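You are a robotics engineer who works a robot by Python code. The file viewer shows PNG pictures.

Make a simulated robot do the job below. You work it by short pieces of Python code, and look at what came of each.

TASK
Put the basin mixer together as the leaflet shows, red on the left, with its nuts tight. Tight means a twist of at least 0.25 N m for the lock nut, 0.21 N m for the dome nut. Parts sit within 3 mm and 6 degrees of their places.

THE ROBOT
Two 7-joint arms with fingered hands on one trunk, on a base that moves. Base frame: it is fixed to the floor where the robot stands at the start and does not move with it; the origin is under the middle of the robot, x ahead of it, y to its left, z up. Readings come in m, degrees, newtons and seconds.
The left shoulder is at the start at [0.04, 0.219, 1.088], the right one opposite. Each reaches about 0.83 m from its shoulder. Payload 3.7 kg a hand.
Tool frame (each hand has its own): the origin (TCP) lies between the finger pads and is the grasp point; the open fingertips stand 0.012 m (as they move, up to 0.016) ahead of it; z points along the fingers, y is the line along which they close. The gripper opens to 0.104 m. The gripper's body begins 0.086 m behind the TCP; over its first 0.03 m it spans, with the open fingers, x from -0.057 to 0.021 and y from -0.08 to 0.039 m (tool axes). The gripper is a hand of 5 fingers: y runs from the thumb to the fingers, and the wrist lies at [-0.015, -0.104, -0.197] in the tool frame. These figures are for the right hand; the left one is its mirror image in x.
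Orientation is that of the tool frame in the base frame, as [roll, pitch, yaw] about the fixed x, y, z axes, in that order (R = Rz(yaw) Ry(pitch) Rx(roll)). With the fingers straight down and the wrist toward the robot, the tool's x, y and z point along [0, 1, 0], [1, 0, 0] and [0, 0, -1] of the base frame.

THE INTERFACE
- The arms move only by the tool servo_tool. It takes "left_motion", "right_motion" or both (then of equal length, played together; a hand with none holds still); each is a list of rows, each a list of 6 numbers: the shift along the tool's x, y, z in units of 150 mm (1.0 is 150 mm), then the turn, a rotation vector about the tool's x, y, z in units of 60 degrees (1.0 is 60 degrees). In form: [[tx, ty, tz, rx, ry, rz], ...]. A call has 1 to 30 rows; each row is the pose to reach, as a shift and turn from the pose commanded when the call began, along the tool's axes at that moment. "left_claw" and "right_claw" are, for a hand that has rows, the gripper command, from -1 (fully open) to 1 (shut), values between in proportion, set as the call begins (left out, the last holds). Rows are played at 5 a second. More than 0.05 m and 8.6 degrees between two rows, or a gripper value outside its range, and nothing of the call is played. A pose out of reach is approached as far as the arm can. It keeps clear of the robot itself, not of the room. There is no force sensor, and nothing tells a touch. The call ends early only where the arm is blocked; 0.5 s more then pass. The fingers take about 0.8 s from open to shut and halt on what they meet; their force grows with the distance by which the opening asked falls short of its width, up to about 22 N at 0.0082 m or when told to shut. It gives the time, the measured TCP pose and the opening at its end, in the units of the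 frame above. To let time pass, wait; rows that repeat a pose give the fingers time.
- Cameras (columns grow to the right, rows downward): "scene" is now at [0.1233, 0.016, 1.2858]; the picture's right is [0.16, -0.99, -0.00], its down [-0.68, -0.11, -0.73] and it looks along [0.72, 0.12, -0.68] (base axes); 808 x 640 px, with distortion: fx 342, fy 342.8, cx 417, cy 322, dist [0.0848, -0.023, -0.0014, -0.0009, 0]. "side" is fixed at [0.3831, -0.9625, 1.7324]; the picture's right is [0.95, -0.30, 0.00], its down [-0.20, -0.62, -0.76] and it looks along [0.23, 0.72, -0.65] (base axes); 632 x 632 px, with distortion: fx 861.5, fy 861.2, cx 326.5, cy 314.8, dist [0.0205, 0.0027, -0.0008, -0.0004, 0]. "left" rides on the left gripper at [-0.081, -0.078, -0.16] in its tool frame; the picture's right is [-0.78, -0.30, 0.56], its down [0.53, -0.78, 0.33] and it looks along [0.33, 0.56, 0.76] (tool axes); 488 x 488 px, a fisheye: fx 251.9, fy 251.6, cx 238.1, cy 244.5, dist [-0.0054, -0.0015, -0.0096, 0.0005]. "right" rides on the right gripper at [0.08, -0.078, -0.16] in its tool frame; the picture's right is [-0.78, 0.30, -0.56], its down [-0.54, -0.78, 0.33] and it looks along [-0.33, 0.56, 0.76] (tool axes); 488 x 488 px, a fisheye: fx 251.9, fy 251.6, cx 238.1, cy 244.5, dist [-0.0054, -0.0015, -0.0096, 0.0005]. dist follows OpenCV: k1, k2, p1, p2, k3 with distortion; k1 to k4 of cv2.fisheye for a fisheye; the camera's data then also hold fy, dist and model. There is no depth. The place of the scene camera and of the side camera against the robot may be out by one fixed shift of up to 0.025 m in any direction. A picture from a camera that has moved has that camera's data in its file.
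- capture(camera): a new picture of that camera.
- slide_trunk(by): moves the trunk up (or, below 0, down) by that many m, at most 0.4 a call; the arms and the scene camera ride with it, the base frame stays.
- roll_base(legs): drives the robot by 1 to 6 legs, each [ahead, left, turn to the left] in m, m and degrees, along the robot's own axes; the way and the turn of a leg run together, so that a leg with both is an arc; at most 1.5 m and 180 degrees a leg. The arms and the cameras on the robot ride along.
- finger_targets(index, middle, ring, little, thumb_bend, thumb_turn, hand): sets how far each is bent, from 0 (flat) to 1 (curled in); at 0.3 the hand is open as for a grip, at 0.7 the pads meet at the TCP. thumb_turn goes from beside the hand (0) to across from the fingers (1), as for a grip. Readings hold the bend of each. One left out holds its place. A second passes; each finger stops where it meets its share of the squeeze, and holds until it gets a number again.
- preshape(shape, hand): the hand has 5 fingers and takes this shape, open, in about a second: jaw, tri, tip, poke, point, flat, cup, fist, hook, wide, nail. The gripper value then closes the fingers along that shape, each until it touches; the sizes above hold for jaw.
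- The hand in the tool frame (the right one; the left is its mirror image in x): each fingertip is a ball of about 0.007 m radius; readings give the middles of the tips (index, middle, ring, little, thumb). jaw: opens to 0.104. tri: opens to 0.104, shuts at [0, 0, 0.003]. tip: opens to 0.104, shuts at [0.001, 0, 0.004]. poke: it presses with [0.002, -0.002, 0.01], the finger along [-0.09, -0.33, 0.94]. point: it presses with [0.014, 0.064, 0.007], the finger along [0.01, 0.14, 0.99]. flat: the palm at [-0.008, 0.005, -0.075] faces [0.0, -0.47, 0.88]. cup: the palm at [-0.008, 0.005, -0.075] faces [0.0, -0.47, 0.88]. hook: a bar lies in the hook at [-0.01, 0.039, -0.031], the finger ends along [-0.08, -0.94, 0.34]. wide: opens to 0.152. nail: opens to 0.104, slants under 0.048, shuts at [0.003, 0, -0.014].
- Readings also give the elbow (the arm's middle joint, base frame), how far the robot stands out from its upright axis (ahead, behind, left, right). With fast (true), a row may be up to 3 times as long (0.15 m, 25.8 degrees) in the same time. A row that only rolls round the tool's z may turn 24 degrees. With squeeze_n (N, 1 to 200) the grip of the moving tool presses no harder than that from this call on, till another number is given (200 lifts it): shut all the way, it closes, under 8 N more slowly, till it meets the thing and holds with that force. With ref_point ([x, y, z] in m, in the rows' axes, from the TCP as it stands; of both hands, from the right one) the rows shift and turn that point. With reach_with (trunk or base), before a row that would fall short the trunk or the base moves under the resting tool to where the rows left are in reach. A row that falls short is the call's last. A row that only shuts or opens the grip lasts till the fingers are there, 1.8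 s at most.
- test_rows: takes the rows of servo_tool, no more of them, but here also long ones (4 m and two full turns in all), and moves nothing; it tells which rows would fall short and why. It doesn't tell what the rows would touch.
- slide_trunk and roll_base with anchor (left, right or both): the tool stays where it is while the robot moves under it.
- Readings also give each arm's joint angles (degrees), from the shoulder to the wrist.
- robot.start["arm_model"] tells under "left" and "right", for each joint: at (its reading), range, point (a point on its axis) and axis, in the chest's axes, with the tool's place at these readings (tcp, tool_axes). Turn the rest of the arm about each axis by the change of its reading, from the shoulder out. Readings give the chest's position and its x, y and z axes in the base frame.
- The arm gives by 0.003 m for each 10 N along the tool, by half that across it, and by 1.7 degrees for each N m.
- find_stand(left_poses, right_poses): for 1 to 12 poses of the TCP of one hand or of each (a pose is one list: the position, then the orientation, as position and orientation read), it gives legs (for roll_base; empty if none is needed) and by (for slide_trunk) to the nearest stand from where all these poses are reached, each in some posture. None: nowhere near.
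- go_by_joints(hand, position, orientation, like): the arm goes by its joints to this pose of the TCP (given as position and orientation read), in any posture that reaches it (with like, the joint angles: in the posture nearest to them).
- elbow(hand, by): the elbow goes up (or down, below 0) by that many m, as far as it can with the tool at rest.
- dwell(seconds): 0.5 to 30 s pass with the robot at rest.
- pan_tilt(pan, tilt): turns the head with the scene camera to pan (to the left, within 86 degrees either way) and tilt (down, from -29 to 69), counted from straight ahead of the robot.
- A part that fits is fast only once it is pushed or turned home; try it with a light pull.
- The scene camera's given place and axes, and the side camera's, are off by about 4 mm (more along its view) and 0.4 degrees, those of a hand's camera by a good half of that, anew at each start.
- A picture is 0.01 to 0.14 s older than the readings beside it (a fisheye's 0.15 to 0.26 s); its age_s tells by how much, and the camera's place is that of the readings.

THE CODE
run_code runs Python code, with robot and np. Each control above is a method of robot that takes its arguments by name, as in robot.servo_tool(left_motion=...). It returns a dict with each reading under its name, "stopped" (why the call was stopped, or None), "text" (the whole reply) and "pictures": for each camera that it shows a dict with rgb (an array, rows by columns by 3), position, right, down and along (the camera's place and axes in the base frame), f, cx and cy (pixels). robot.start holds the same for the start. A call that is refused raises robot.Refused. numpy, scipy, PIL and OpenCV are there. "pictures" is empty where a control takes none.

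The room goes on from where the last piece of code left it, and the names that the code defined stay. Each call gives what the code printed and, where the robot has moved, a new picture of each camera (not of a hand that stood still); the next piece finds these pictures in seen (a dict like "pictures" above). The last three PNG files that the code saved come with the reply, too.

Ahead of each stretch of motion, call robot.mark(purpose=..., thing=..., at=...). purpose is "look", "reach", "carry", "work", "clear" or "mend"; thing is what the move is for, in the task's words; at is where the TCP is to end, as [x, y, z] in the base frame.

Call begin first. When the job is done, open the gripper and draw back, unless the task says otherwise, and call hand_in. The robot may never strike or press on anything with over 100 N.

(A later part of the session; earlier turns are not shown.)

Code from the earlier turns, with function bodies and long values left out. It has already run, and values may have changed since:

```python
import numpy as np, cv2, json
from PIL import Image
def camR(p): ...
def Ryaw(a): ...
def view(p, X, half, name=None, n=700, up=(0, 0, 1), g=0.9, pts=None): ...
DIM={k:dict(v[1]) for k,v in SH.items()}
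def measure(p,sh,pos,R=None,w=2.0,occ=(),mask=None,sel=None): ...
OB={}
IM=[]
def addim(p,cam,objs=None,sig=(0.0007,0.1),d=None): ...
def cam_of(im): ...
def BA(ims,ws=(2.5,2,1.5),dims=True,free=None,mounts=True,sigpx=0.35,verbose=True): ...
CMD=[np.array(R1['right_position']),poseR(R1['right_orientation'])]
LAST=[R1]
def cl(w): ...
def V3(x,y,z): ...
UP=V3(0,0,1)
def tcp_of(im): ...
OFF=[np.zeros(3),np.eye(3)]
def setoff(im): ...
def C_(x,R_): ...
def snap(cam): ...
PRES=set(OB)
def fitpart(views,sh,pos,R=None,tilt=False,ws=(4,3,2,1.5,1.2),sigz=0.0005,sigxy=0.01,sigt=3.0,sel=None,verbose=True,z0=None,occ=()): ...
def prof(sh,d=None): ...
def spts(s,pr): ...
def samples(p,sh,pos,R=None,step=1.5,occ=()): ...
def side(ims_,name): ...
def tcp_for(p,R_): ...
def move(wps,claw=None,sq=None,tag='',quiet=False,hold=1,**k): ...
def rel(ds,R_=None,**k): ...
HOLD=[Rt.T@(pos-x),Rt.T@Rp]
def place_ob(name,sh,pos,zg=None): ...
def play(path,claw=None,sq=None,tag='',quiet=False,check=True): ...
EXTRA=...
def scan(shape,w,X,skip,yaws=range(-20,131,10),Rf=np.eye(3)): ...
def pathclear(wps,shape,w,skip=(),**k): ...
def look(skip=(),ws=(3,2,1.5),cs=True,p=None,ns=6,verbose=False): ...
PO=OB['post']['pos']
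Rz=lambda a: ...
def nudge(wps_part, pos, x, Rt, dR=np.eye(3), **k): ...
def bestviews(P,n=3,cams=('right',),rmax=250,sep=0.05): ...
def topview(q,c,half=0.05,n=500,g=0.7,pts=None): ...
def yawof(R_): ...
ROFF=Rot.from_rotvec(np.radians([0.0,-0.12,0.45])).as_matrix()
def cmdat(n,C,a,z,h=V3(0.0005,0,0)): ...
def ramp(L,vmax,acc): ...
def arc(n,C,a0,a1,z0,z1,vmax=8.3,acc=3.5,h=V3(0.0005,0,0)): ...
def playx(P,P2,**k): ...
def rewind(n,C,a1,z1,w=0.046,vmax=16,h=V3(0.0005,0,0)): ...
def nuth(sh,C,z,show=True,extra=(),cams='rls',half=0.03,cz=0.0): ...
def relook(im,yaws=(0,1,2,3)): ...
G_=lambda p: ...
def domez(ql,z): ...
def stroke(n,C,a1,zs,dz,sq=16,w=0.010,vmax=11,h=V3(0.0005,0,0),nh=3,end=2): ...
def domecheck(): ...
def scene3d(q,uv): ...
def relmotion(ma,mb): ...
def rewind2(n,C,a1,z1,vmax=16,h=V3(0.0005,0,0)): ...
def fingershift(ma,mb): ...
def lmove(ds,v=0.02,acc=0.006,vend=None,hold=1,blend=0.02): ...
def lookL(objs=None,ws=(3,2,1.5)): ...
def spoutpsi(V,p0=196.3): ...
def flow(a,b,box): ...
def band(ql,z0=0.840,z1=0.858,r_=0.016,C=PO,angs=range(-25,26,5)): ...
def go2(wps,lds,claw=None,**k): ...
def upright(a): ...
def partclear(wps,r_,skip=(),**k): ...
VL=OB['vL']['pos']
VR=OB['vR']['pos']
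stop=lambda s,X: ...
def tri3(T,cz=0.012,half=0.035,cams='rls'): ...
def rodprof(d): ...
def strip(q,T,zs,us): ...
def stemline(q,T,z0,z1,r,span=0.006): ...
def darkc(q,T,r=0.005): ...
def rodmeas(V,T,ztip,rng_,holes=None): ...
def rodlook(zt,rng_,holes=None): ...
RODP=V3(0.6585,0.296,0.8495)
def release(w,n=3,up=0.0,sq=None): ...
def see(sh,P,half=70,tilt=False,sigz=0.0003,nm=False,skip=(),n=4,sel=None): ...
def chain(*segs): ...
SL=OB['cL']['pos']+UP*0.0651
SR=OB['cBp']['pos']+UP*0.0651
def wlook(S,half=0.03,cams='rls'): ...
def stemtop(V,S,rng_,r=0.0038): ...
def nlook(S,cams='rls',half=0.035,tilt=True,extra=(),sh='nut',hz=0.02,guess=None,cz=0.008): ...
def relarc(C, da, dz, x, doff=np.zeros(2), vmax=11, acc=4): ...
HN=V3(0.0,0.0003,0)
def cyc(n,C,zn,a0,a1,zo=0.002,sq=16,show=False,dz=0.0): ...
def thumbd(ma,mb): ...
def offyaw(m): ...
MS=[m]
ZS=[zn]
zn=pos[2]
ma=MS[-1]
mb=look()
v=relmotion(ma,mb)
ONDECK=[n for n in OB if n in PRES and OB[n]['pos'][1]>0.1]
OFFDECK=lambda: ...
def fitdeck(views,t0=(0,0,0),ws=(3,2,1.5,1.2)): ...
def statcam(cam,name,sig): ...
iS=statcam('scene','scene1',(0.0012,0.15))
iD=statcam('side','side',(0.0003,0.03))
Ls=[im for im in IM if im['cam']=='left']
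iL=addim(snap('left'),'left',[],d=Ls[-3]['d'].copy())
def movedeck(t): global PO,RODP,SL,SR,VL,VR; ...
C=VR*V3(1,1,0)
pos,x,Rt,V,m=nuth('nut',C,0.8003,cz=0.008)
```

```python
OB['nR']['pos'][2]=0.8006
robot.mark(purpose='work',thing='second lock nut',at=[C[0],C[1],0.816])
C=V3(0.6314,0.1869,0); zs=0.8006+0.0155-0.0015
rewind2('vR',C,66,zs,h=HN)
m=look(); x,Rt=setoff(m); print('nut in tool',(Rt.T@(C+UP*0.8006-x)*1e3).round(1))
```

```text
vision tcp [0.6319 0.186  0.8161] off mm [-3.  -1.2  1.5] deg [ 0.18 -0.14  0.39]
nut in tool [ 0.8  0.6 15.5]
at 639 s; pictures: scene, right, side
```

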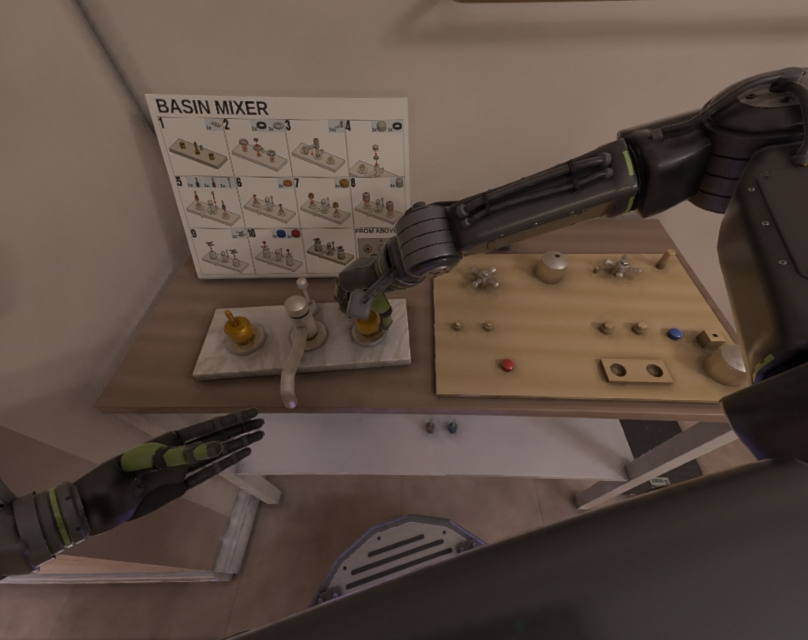

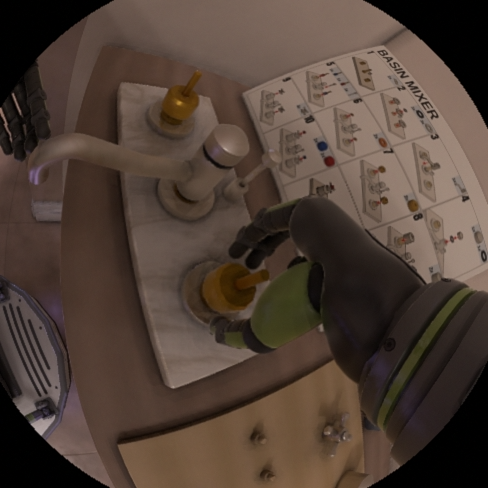

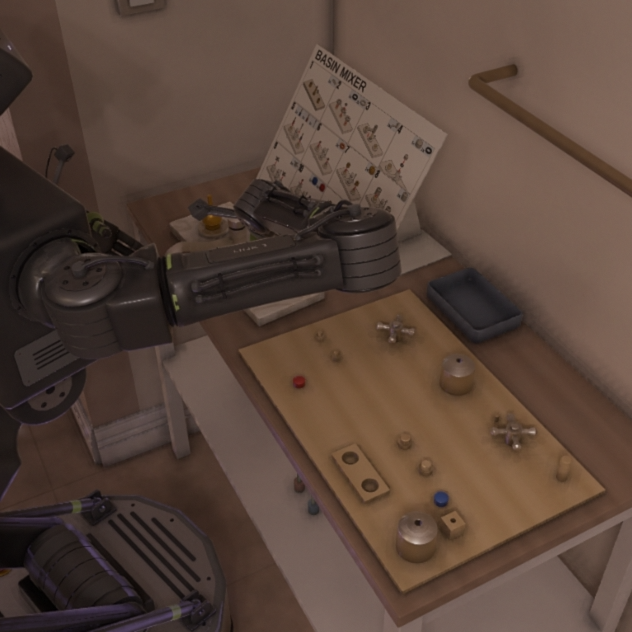

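```python
mo=m
stroke('vR',C,38,zs,0.0,sq=200,w=0.016,vmax=6,h=V3(-0.0004,0.0003,0),end=2)
ma=look(); setoff(ma); print(LAST[0]['right_fingertips'],LAST[0]['right_grip_width'])
release(0.066,n=2)
mb=look(); setoff(mb)
v=relmotion(ma,mb); print('twist about',-np.degrees(v[5])/1.7,'N m')
pos,x,Rt,V,m=nuth('nut',C,0.8006,cz=0.008,show=False)
Ntop=V3(C[0],C[1],0.8226)
side([topview(cam_of(k),Ntop,0.028,560) for k in(mo,ma,mb)],'a.png')
print(fitdeck([V['s'],V['l']]))
```

```text
vision tcp [0.6327 0.1859 0.8161] off mm [-1.9 -1.6  1.5] deg [ 0.09 -0.18  0.79]
[[0.009, 0.0215, 0.0041], [-0.0102, 0.02, 0.0029], [-0.025, -0.0057, -0.0648], [-0.0372, -0.0063, -0.0695], [-0.0066, -0.0231, 0.0021]] 0.0251
vision tcp [0.6312 0.1877 0.8164] off mm [-3.4  0.2  1.8] deg [-0.06 -0.03  0.55]
n 249 shift mm [-1.74  1.86  0.42] turn deg [-0.145  0.204 -0.269] sd [0.007 0.012 0.009] mad 0.03
twist about 0.1581868722735135 N m
nut z 800.55 mm xy [-0.3  0.1] in tool [-0.5 -0.5 15.9] off [-3.4  0.2  1.8] [-0.04 -0.05  0.56] w 0.0672 tips [[8.7, 40.2, 4.1], [-9.7, 40.9, 3.2], [0.2, -40.6, 3.1]]
(array([-0.    , -0.    , -0.0003]), np.float64(970.2878030756739))
at 644 s; pictures: scene, right, side, a.png
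```

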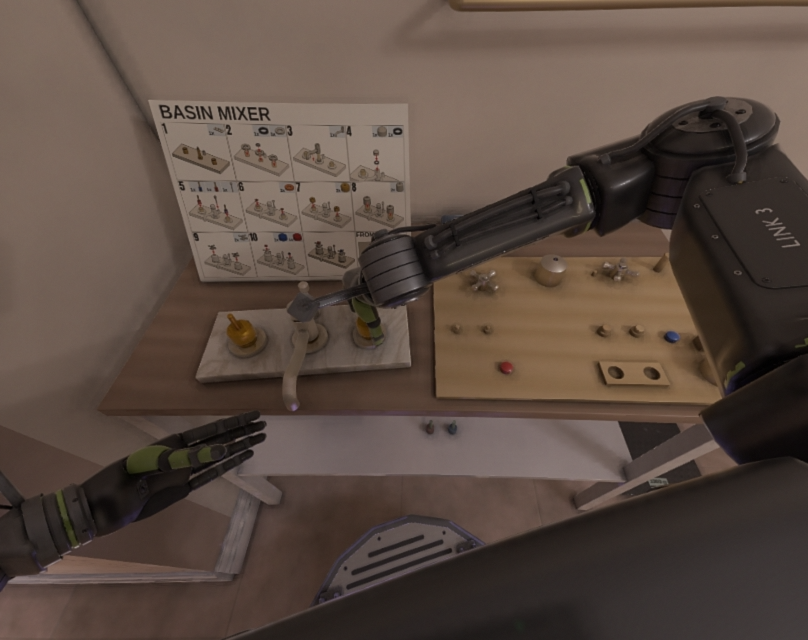

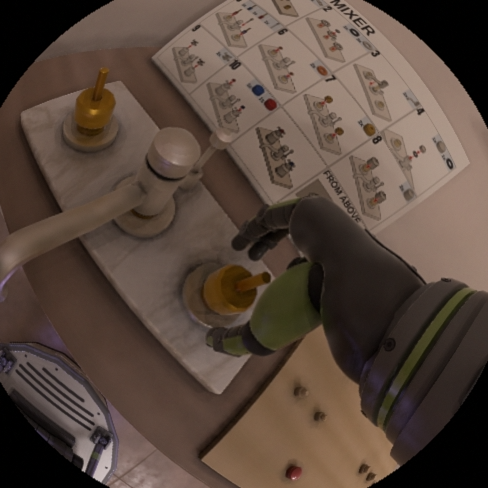

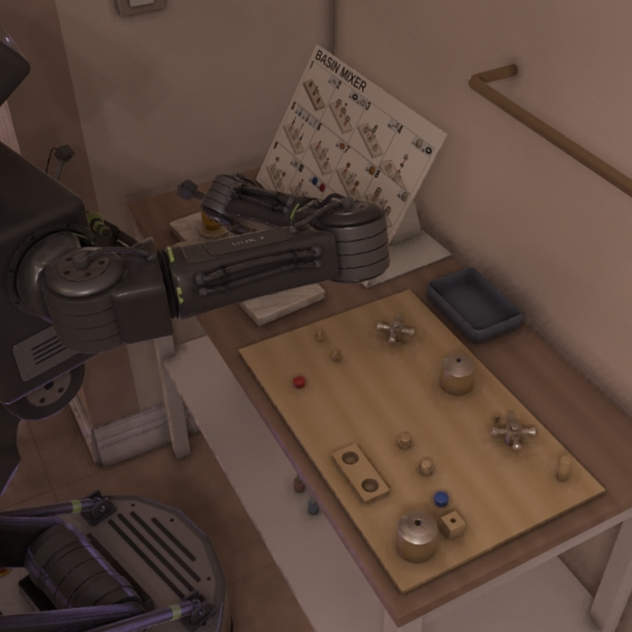

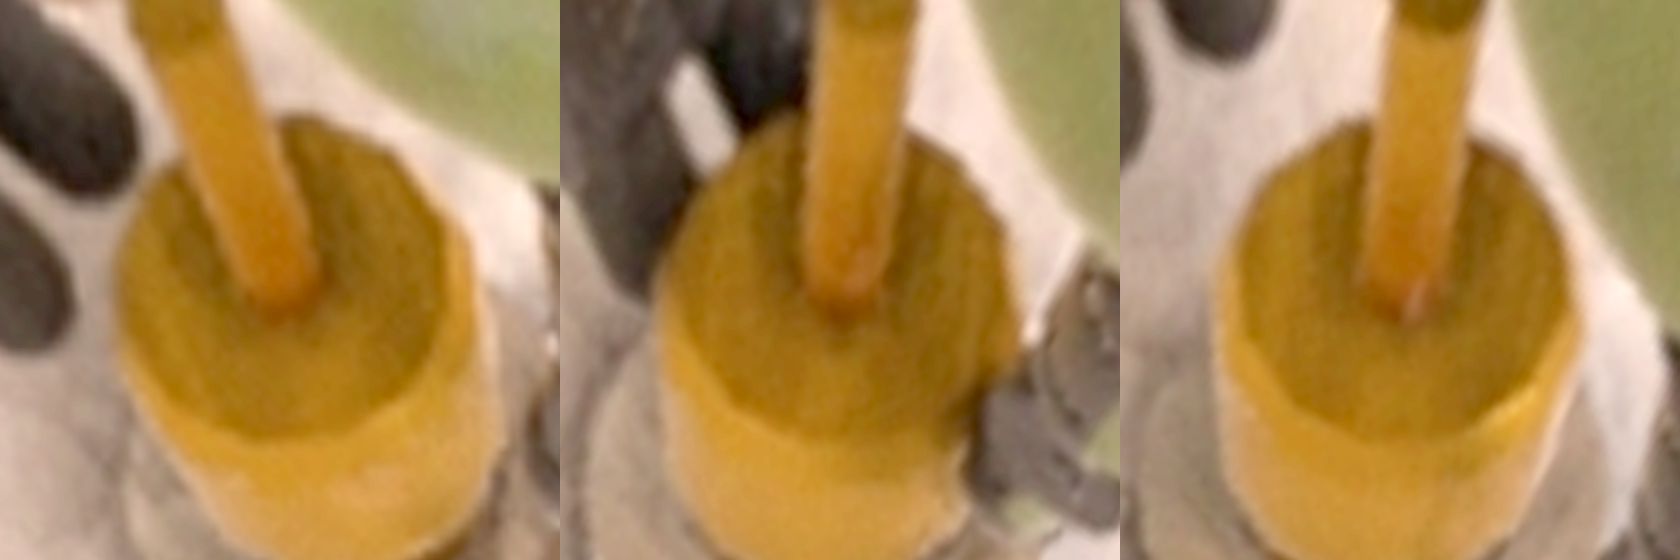

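```python
base=offyaw(mb); print('base',base)
hh=V3(-0.0012,0.0,0)
stroke('vR',C,29,zs,0.0,sq=200,w=0.010,vmax=4,h=hh,end=1,nh=4)
def tw():
    p=snap('right'); m=look(p=p); x,Rt=tcp_of(m); r=m['rd']
    print('yaw %.1f'%(yawof(ROFF@CMD[1])%360),'wind-up %.2f deg -> %.2f Nm'%(offyaw(m)-base,(offyaw(m)-base)/1.7),'off',((x-CMD[0])*1e3).round(1),'nut in tool',(Rt.T@(C+UP*0.8006-x)*1e3).round(1),(np.array(r['right_fingertips'])[[0,1,4]]*1e3).round(1).tolist(),r['right_grip_width']); return m
ma=tw()
```

```text
base 0.5472619841392866
yaw 29.0 wind-up 1.61 deg -> 0.95 Nm off [-3.8  0.7  1.7] nut in tool [-2.4 -0.6 15.6] [[10.1, 18.8, 3.4], [-9.7, 19.5, 3.9], [-5.0, -25.6, 2.4]] 0.0248
at 647 s; pictures: scene, right, side
```

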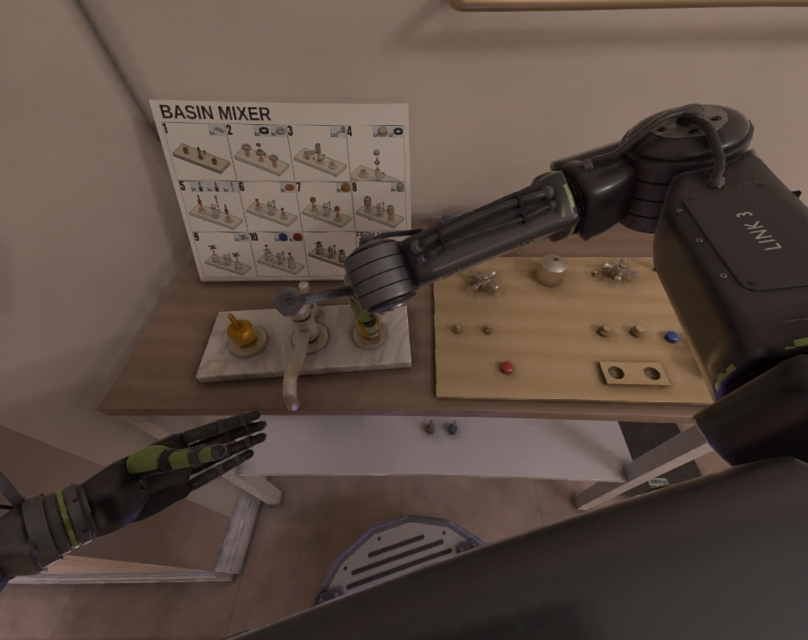

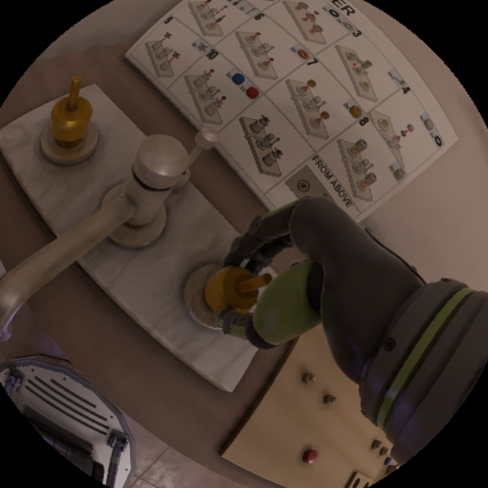

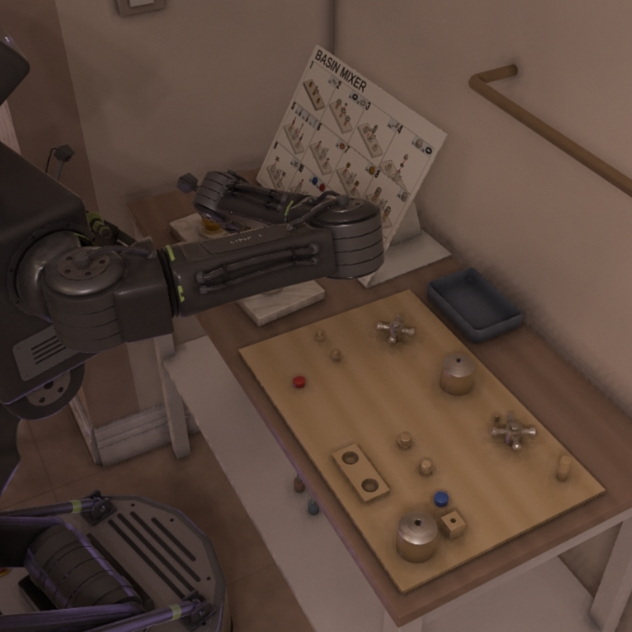

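```python
ma=tw()
robot.mark(purpose='clear',thing='second lock nut',at=[C[0],C[1],0.89])
release(0.066,n=2)
mb=look(); x,Rt=setoff(mb)
v=relmotion(ma,mb); print('twist about',-np.degrees(v[5])/1.7,'N m')
pos,x,Rt,V,m=nuth('nut',C,0.8006,cz=0.008,show=False)
iS=statcam('scene','scene1',(0.0012,0.15)); print(fitdeck([cam_of(iS)]))
o=Image.new('RGB',(1800,900))
for j,n in enumerate(('sh1','sh2')):
    P=OB[n]['pos']; ids=bestviews(P+UP*0.03,n=4,sep=0.08); print(n,ids)
    vs=[cam_of(IM[k]) for k in ids]
    p,Rp=fitpart(vs,'shroud',P,sigz=0.002,sigxy=0.002,ws=(2,1.5,1.2))
    for i,q in enumerate(vs): o.paste(view(q,P+UP*0.028,0.045,None,450,g=0.7,pts=spts(samples(q,'shroud',p,np.eye(3),step=3.0),prof('shroud'))[0]+p),(450*i,450*j))
o.save('a.png')
```

```text
yaw 29.0 wind-up 1.60 deg -> 0.94 Nm off [-3.8  0.8  1.7] nut in tool [-2.4 -0.6 15.7] [[10.1, 18.8, 3.4], [-9.7, 19.5, 3.9], [-5.0, -25.6, 2.4]] 0.0248
vision tcp [0.6317 0.1881 0.8164] off mm [-2.9 -0.4  1.8] deg [-0.03  0.09  0.48]
n 247 shift mm [ 0.83 -1.16  0.16] turn deg [-0.052  0.026 -1.749] sd [0.007 0.013 0.01 ] mad 0.06
twist about 1.0288864455536082 N m
nut z 800.32 mm xy [-0.3 -0.4] in tool [-1.1 -1.2 16.1] off [-2.9 -0.4  1.8] [-0.02  0.1   0.49] w 0.0654 tips [[7.5, 40.1, 4.1], [-9.0, 40.5, 4.6], [-0.1, -40.9, 3.2]]
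(array([-0.0003, -0.0005, -0.0002]), np.float64(430.31441145273476))
sh1 [408, 138, 120, 163]
shroud pos [ 0.8521 -0.1258  0.7666] axis deg [ 0. -0.] sd [0.08 0.05 0.1 ] [0. 0.] n [238, 172, 143, 110] mad 0.38
sh2 [358, 260, 310, 3]
shroud pos [ 0.6812 -0.3832  0.7658] axis deg [ 0. -0.] sd [0.06 0.06 0.17] [0. 0.] n [160, 177, 151, 93] mad 0.33
at 649 s; pictures: scene, right, side, a.png
```

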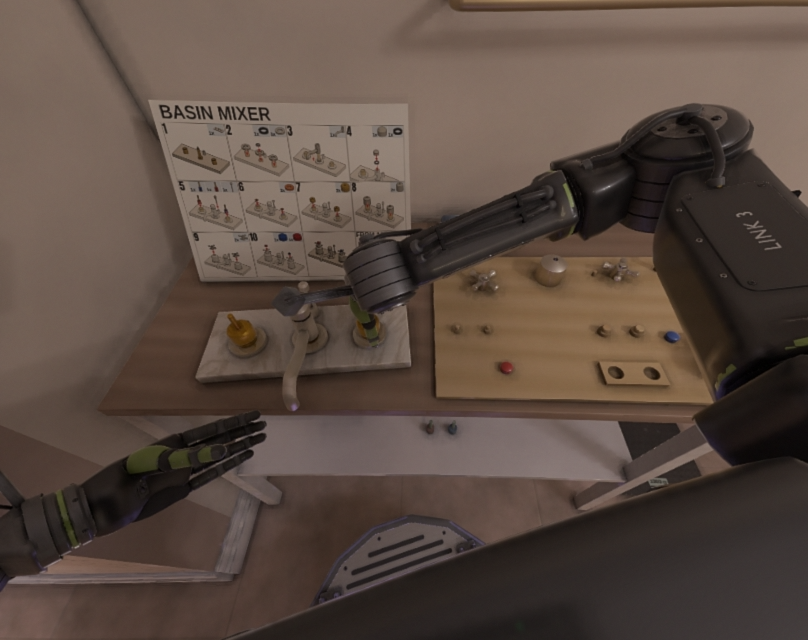

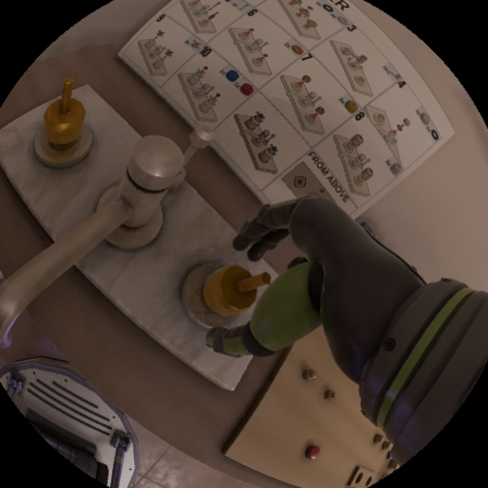

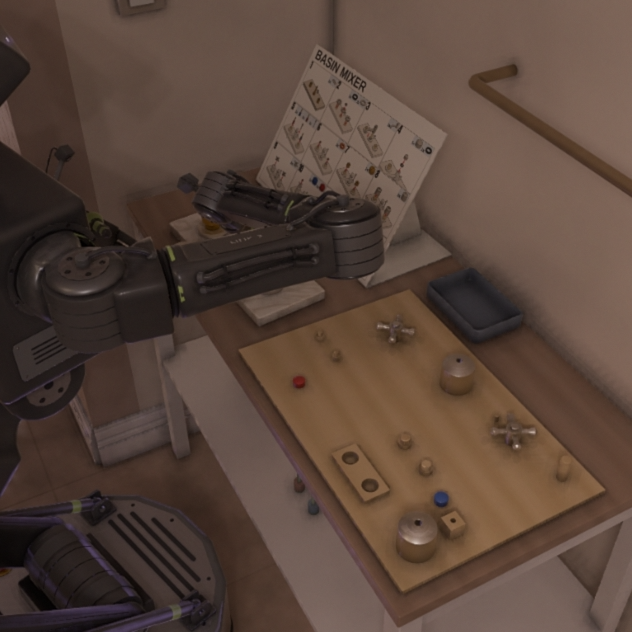

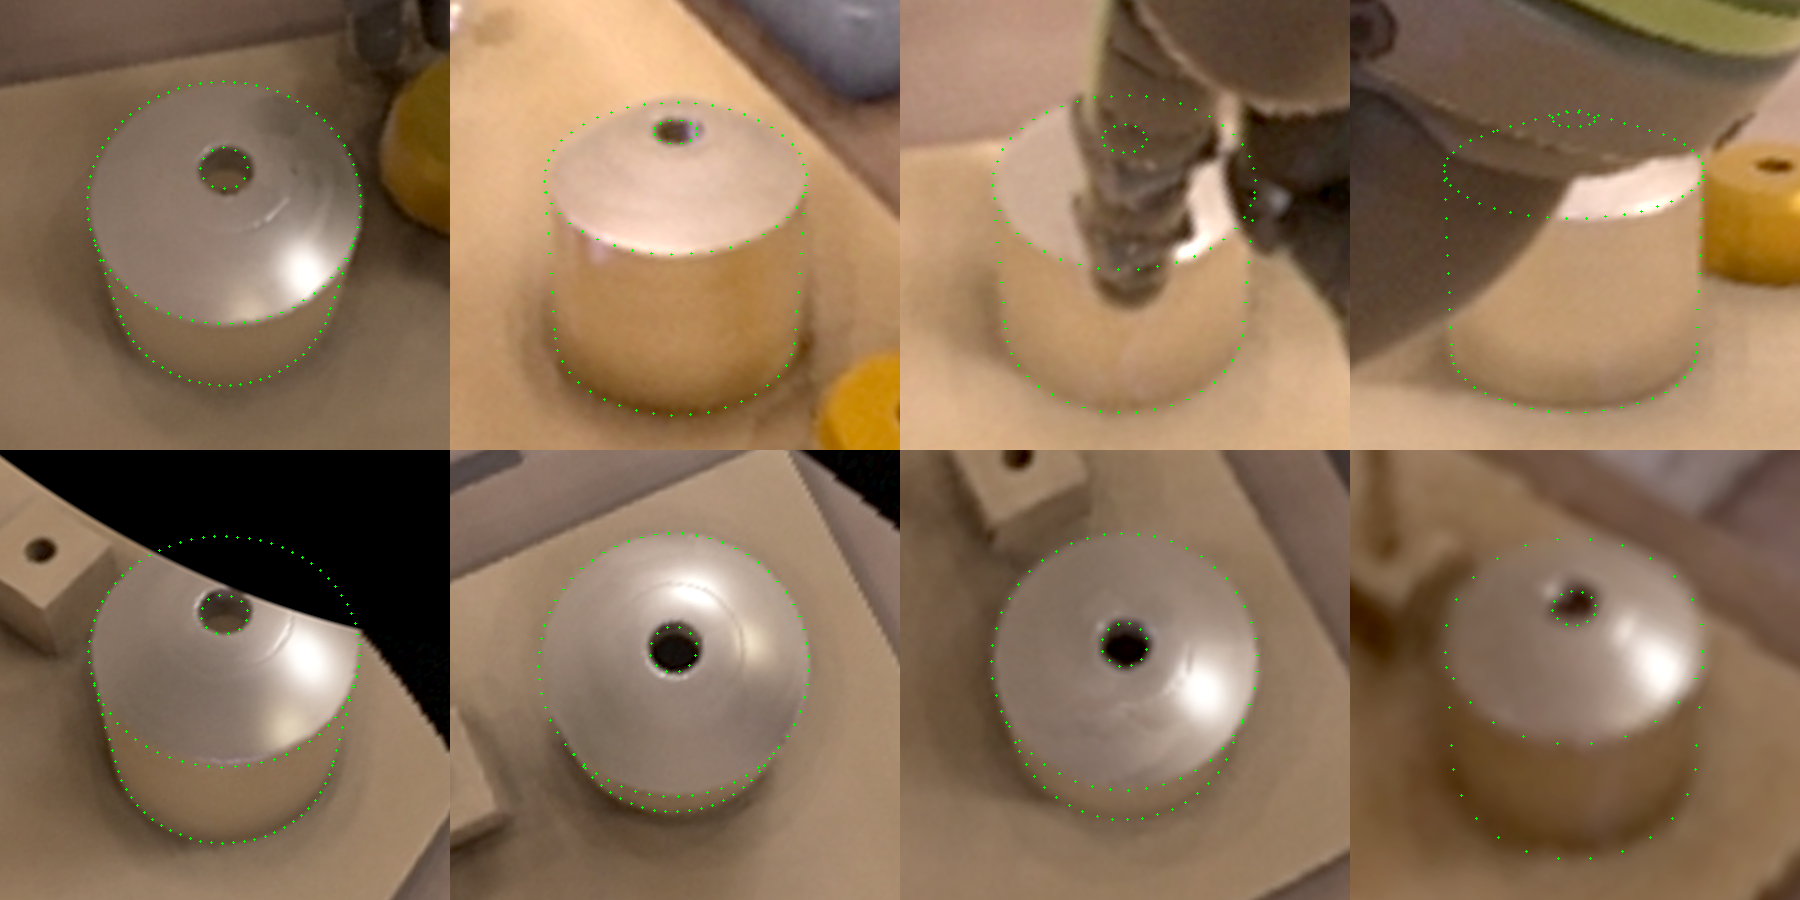

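```python
movedeck((-0.0002,-0.0003,0))
DIM['shroud']['ri']=4.8
S1=V3(0.8521,-0.1258,0.7667); OB['sh1']['pos']=S1.copy(); S2=V3(0.6812,-0.3832,0.7667); OB['sh2']['pos']=S2.copy()
scan('tri',0.066,S1+UP*0.035,('sh1',),yaws=range(0,61,15)); print(); scan('tri',0.066,S2+UP*0.035,('sh2',),yaws=range(30,121,15))
Rg=Ryaw(25); xs=x.copy()
wps=[C_(xs+V3(0,0,0.08),Ryaw(29))]
OFF[0]=V3(-0.0012,-0.0005,0.0025); OFF[1]=Rz(0.55)
wps+=[C_(S1+V3(-0.025,0.035,0.115),Rg),C_(S1+UP*0.062,Rg)]
pathclear([(p+OFF[0],OFF[1]@R_) for p,R_ in wps],'tri',0.066,skip=('cBp','nR','vR','sh1'))
robot.mark(purpose='reach',thing='first shroud',at=(S1+UP*0.035).tolist())
move(wps,hold=2,blend=0.035)
pos,x,Rt,h,m0=see('shroud',S1,half=85)
```

```text
0 (68.3, 'h2') ok [ 35.  63. -37. 102.  39. -74.  57.]
15 (72.4, 'h2') ok [ 34.  67. -38. 100.  49. -63.  40.]
30 (74.4, 'h2') ok [ 35.  70. -39.  96.  62. -55.  19.]
45 (71.4, 'pegN') ok [ 38.  70. -40.  90.  78. -52.  -6.]
60 (61.3, 'pegN') ok [ 42.  68. -42.  83.  91. -57. -30.]

30 (0.8, 'rodblk') ok [ -0. 125. -71. 107.  59.  25.  42.]
45 (2.9, 'rodblk') ok [-15. 126. -66. 101.  54.  41.  39.]
60 (11.3, 'rodblk') ok [ 62. 115. -95.  94. 145. -46. -85.]
75 (21.4, 'rodblk') ok [  52.  110.  -88.   87.  151.  -56. -100.]
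90 (31.4, 'rodblk') ok [  42.  106.  -79.   82.  151.  -66. -112.]
105 (39.8, 'rodblk') ok [  33.  102.  -68.   77.  147.  -75. -121.]
120 (30.6, 'rodblk') ok [  26.   99.  -58.   74.  140.  -84. -129.]
path clearance (25.7, 'fR') at [0.6345 0.1885 0.8201] 0 60
t 652.7 pos [0.852, -0.1229, 0.8272] read-cmd mm [-1.3  2.4  1. ] deg [ 0.53 -0.2   0.45] w 0.0654 q [90.0, 75.8, -104.4, 99.7, 64.8, -43.7, 38.6] elb [0.5673, -0.389, 1.0956]
  tips [[7.5, 40.1, 4.1], [-9.0, 40.5, 4.6], [-24.4, -6.9, -55.2], [-35.9, -7.3, -61.8], [-0.1, -40.9, 3.2]] bend [0.44, 0.44, 0.95, 0.96, 0.45, 0.99]
vision tcp [ 0.8522 -0.1248  0.8262] off mm [-1.1  0.5 -0. ] deg [ 0.47 -0.3   0.6 ]
  score 115 [ 0.8524 -0.1258  0.7665] [ 0. -0.]
  score 115 [ 0.8524 -0.1258  0.7665] [ 0. -0.]
  score 115 [ 0.8524 -0.1258  0.7665] [ 0. -0.]
in tool [-1.3 -0.7 59.7]
at 653 s; pictures: scene, right, side, a.png
```

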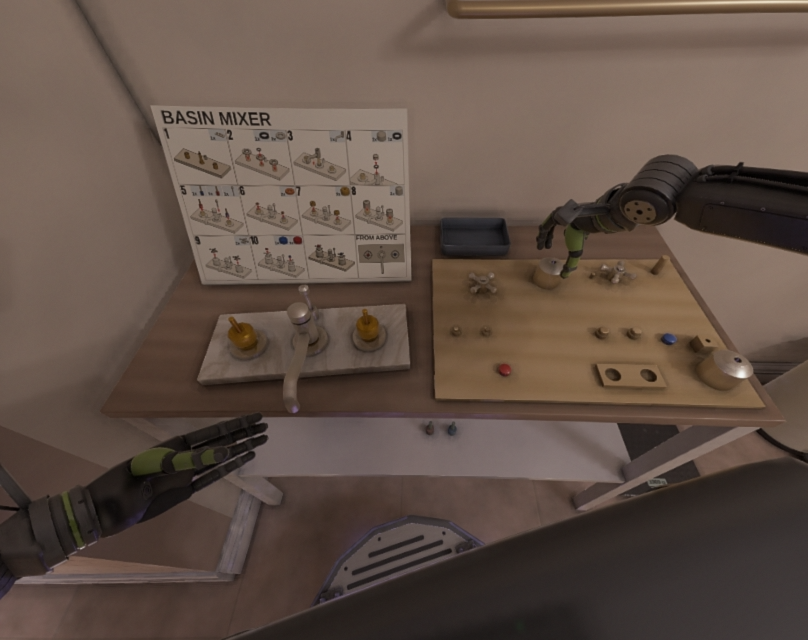

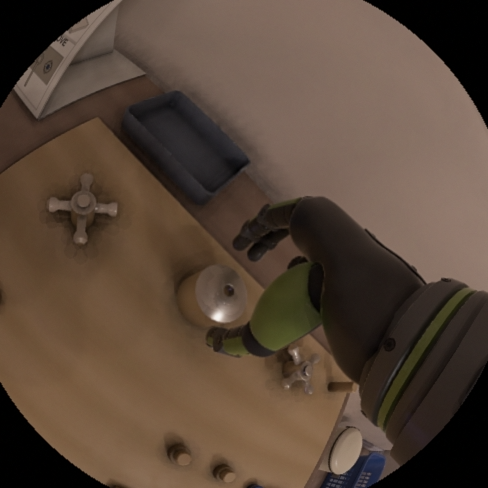

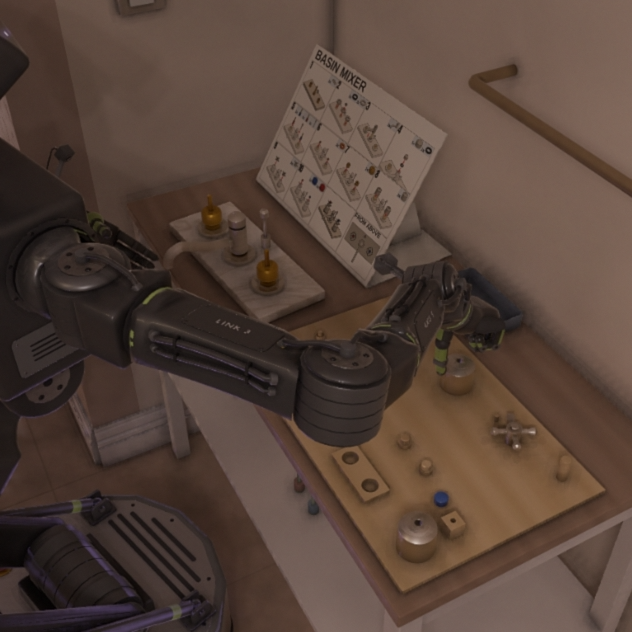

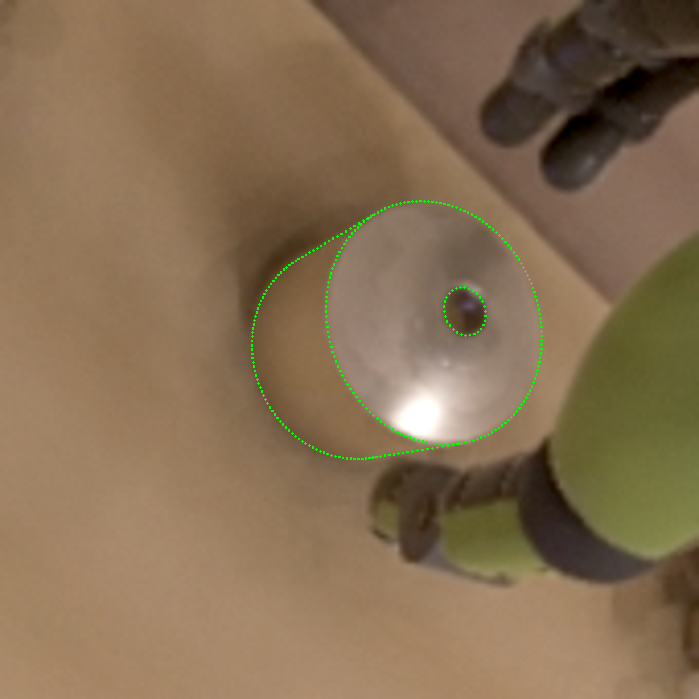

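```python
HS=V3(0.0,0.0004,0.035)
d=Rt@(h-HS); d[1]-=0.0005; print(d)
rel([d],v=0.008,acc=0.003,hold=2)
pos,x,Rt,h,m0=see('shroud',S1,half=85)
e=h-HS
if np.abs(e[:2]).max()<0.0025 and abs(e[2])<0.003:
    play([(CMD[0]+Rt@(e*V3(.6,.6,0)),CMD[1])]*4,claw=cl(0.034),sq=10)
    pos,x,Rt,h,m0=see('shroud',S1,tilt=True,sigz=0.0005,nm=False,half=85)
```

```text
[-0.0003 -0.002  -0.0247]
t 654.4 pos [0.8517, -0.1254, 0.8038] read-cmd mm [-1.3  1.9  2.3] deg [ 0.53 -0.2   0.45] w 0.0654 q [87.0, 75.1, -105.1, 98.4, 62.4, -40.4, 40.4] elb [0.5705, -0.3881, 1.0891]
  tips [[7.5, 40.1, 4.1], [-9.0, 40.5, 4.6], [-24.4, -6.9, -55.2], [-35.9, -7.3, -61.8], [-0.1, -40.9, 3.2]] bend [0.44, 0.44, 0.95, 0.96, 0.45, 0.99]
vision tcp [ 0.8518 -0.1248  0.8031] off mm [-1.3  2.5  1.6] deg [ 0.49 -0.32  0.63]
  score 125 [ 0.8523 -0.1258  0.7666] [ 0. -0.]
  score 125 [ 0.8523 -0.1258  0.7666] [ 0. -0.]
  score 125 [ 0.8523 -0.1258  0.7666] [ 0. -0.]
in tool [-1.4 -0.3 36.6]
t 656.1 pos [0.8515, -0.1268, 0.8032] read-cmd mm [-1.5  1.4  1.7] deg [ 0.53 -0.2   0.45] w 0.0431 q [87.0, 75.2, -105.1, 98.3, 62.5, -40.3, 40.1] elb [0.5714, -0.3907, 1.09]
  tips [[8.1, 28.1, 3.9], [-8.9, 26.8, 2.2], [-24.3, -7.4, -62.8], [-36.3, -6.9, -68.1], [0.7, -30.7, 2.7]] bend [0.54, 0.55, 1.0, 1.0, 0.53, 1.0]
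vision tcp [ 0.852  -0.1262  0.8031] off mm [-1.   2.   1.6] deg [ 0.52 -0.36  0.48]
  score 105 [ 0.852  -0.1255  0.7665] [ 0.5 -0.5]
  score 104 [ 0.852  -0.1255  0.7665] [ 0.5 -0.6]
  score 104 [ 0.8521 -0.1255  0.7665] [ 0.4 -0.6]
in tool [ 0.4 -0.1 36.6]
at 656 s; pictures: scene, right, side, a.png
```

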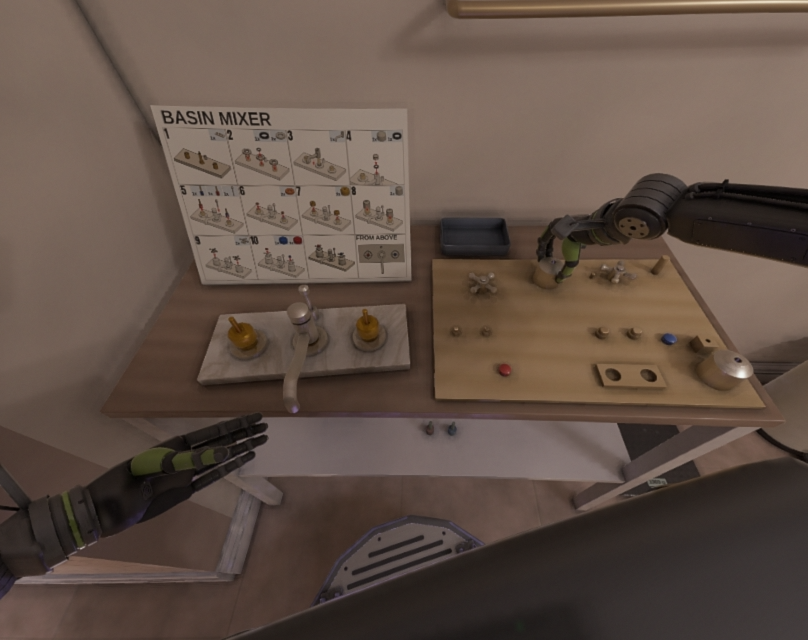

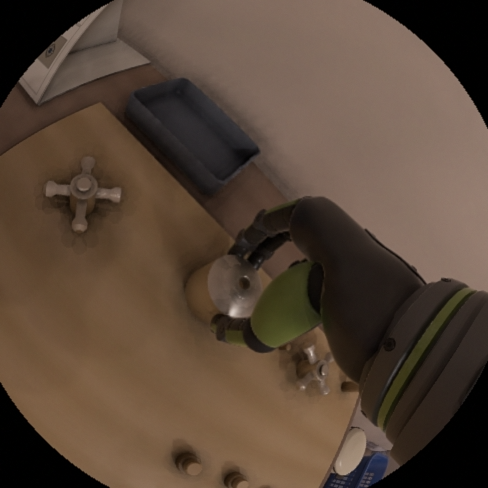

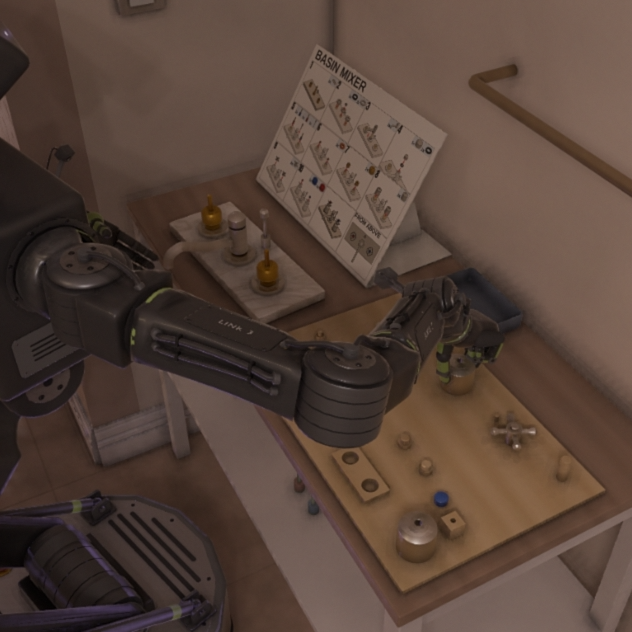

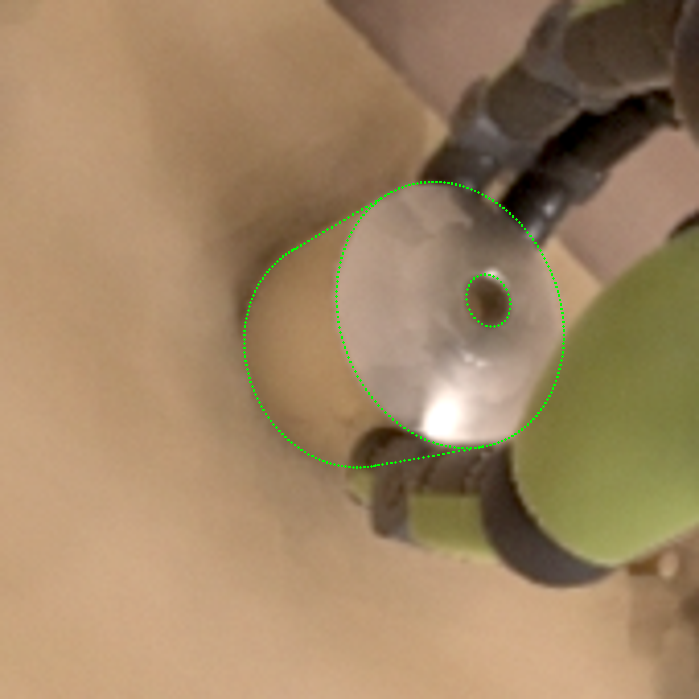

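```python
HOLD[0]=h.copy(); HOLD[1]=Rt.T.copy()
PRES.discard('sh1')
St=V3(OB['nL']['pos'][0],OB['nL']['pos'][1],0.8543); print(St,SL)
robot.mark(purpose='carry',thing='first shroud',at=[St[0],St[1],0.823])
p0=CMD[0].copy(); R0=CMD[1].copy()
wps=[C_(x+V3(0,0,0.10),Ryaw(27))]
OFF[0]=V3(-0.0042,-0.0005,0.0012); OFF[1]=Rz(0.55)
Ru=upright(90); X1=tcp_for(St+UP*0.005,Ru)
wps+=[C_(V3(0.67,0.19,0.93),Ryaw(65)),C_(X1+V3(0.006,-0.012,0.036),Ru),C_(X1,Ru)]
w_=[(p+OFF[0],OFF[1]@R_) for p,R_ in wps]; pathclear(w_,'tri',0.048); partclear(w_,0.026)
P=chain(([(p0+UP*0.02,R0)],dict(v=0.008,acc=0.003,vend=0.02)),(wps,dict(v=0.04,acc=0.009,vend=0.005)))
play(P+P[-1:]*2)
pos,Rp,x,Rt,V=nlook(St,sh='shroud',hz=0.0495,extra=['cL'],cz=0.012,half=0.055)
```

```text
[0.5737 0.3826 0.8543] [0.5734 0.3822 0.8543]
path clearance (38.3, 'cL') at [0.5785 0.3828 0.8947] 86 87
part clearance (5.0, 'cL')
t 662.7 pos [0.5743, 0.3816, 0.8968] read-cmd mm [-4.2 -1.2  2.1] deg [ 0.26 -0.22  0.15] w 0.0416 q [91.4, 3.2, -93.3, 77.4, 82.9, -50.1, 15.1] elb [0.6268, -0.0178, 1.1083]
  tips [[8.1, 28.1, 3.9], [-9.0, 27.4, 4.1], [-25.4, -3.7, -65.3], [-37.0, -5.8, -71.9], [0.7, -30.7, 2.7]] bend [0.54, 0.55, 1.0, 1.0, 0.53, 1.0]
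vision tcp [0.5746 0.3828 0.8956] off mm [-4. -0.  1.] deg [ 0.22 -0.31  0.28]
  score 301 [0.5737 0.3823 0.8595] [ 0.5 -0.2]
  score 301 [0.5737 0.3823 0.8595] [ 0.4 -0.2]
  score 301 [0.5737 0.3823 0.8595] [ 0.4 -0.2]
base-S [ 0.05 -0.23  5.22] hole-S [ 0.46 -0.43 54.72] by hand [0.45 0.6  4.75] in tool [ 0.8 -0.9 36.1]
at 663 s; pictures: scene, right, side, a.png
```

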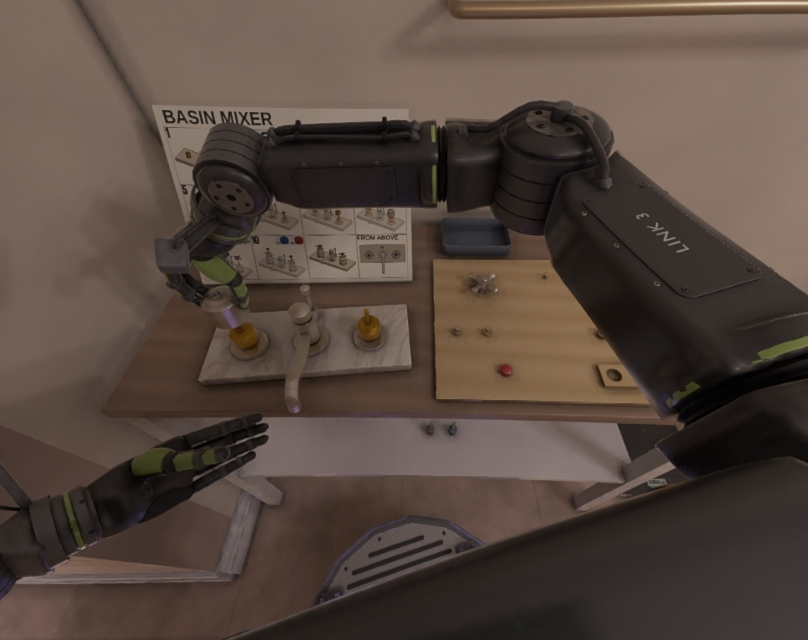

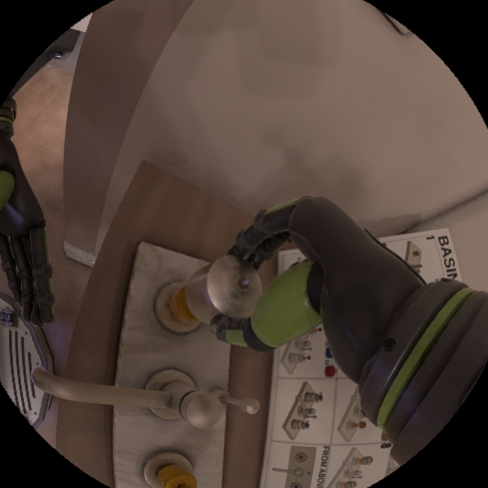

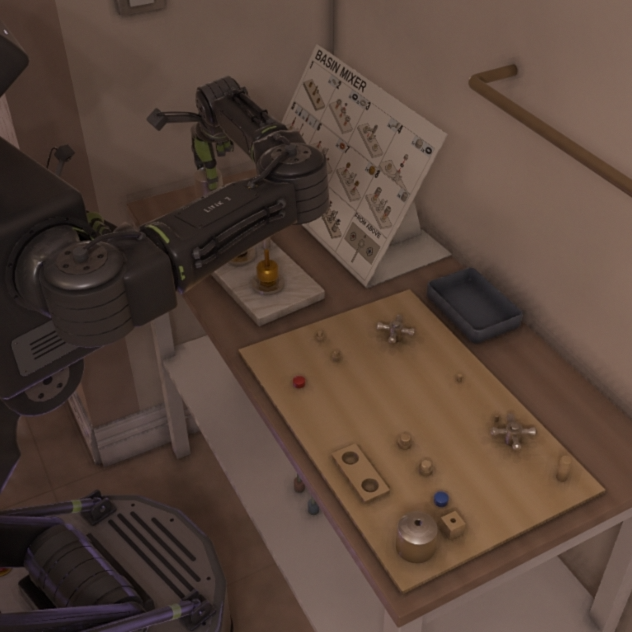

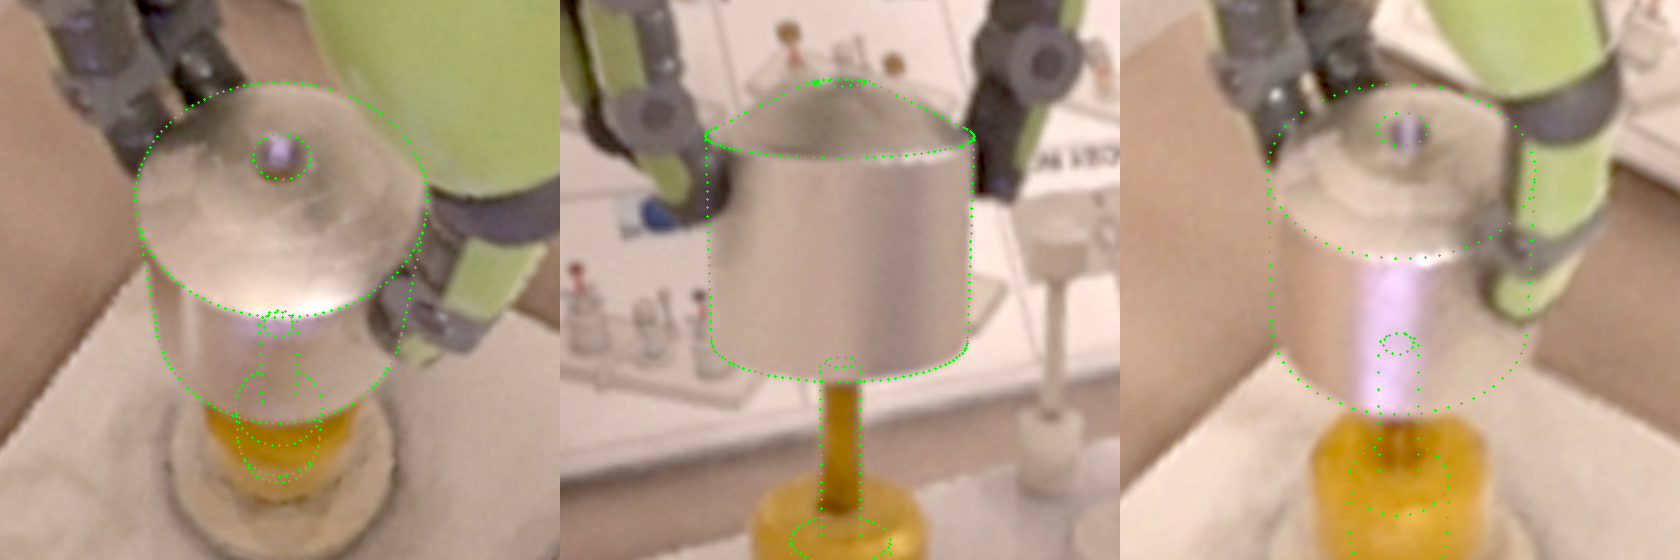

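```python
qs=[cam_of(im) for im in IM if im['cam']=='scene1'][-2]
St=stemtop(dict(s=qs,l=V['l']),St,dict(s=(-0.026,-0.003),l=(-0.026,-0.006)))
HOLD[0]=Rt.T@(pos-x); HOLD[1]=Rt.T@Rp
nudge([St+V3(0,0.0003,-0.038)],pos,x,Rt,v=0.01,acc=0.003,hold=2)
pos,Rp,x,Rt,V=nlook(St,sh='shroud',hz=0.0495,extra=['cL'],cz=0.022,half=0.045)
```

```text
s [ 0.79 -0.61] top -1.04 lean -8.0
l [-0.23 -0.97] top 0.22 lean -1.0
spindle top off [-1.26  0.07] lean [-7.9  2.9]
t 664.7 pos [0.572, 0.382, 0.8547] read-cmd mm [-5.2 -1.4  3.3] deg [ 0.26 -0.12  0.25] w 0.0416 q [87.0, 2.7, -95.5, 76.6, 78.8, -46.9, 15.9] elb [0.6253, -0.0177, 1.0823]
  tips [[8.1, 28.1, 3.9], [-9.0, 27.4, 4.1], [-25.4, -3.7, -65.3], [-37.0, -5.8, -71.9], [0.7, -30.7, 2.7]] bend [0.54, 0.55, 1.0, 1.0, 0.53, 1.0]
vision tcp [0.5719 0.3818 0.8531] off mm [-5.3 -1.6  1.6] deg [ 0.17 -0.18  0.42]
  score 297 [0.5714 0.3818 0.8161] [ 0.4 -0.4]
  score 296 [0.5714 0.3818 0.8161] [ 0.3 -0.5]
  score 296 [0.5714 0.3818 0.8161] [ 0.4 -0.5]
base-S [ -1.02  -0.81 -38.18] hole-S [-0.7  -1.17 11.32] by hand [ -1.44  -1.27 -37.33] in tool [ 0.4 -0.5 36.9]
at 665 s; pictures: scene, right, side, a.png
```

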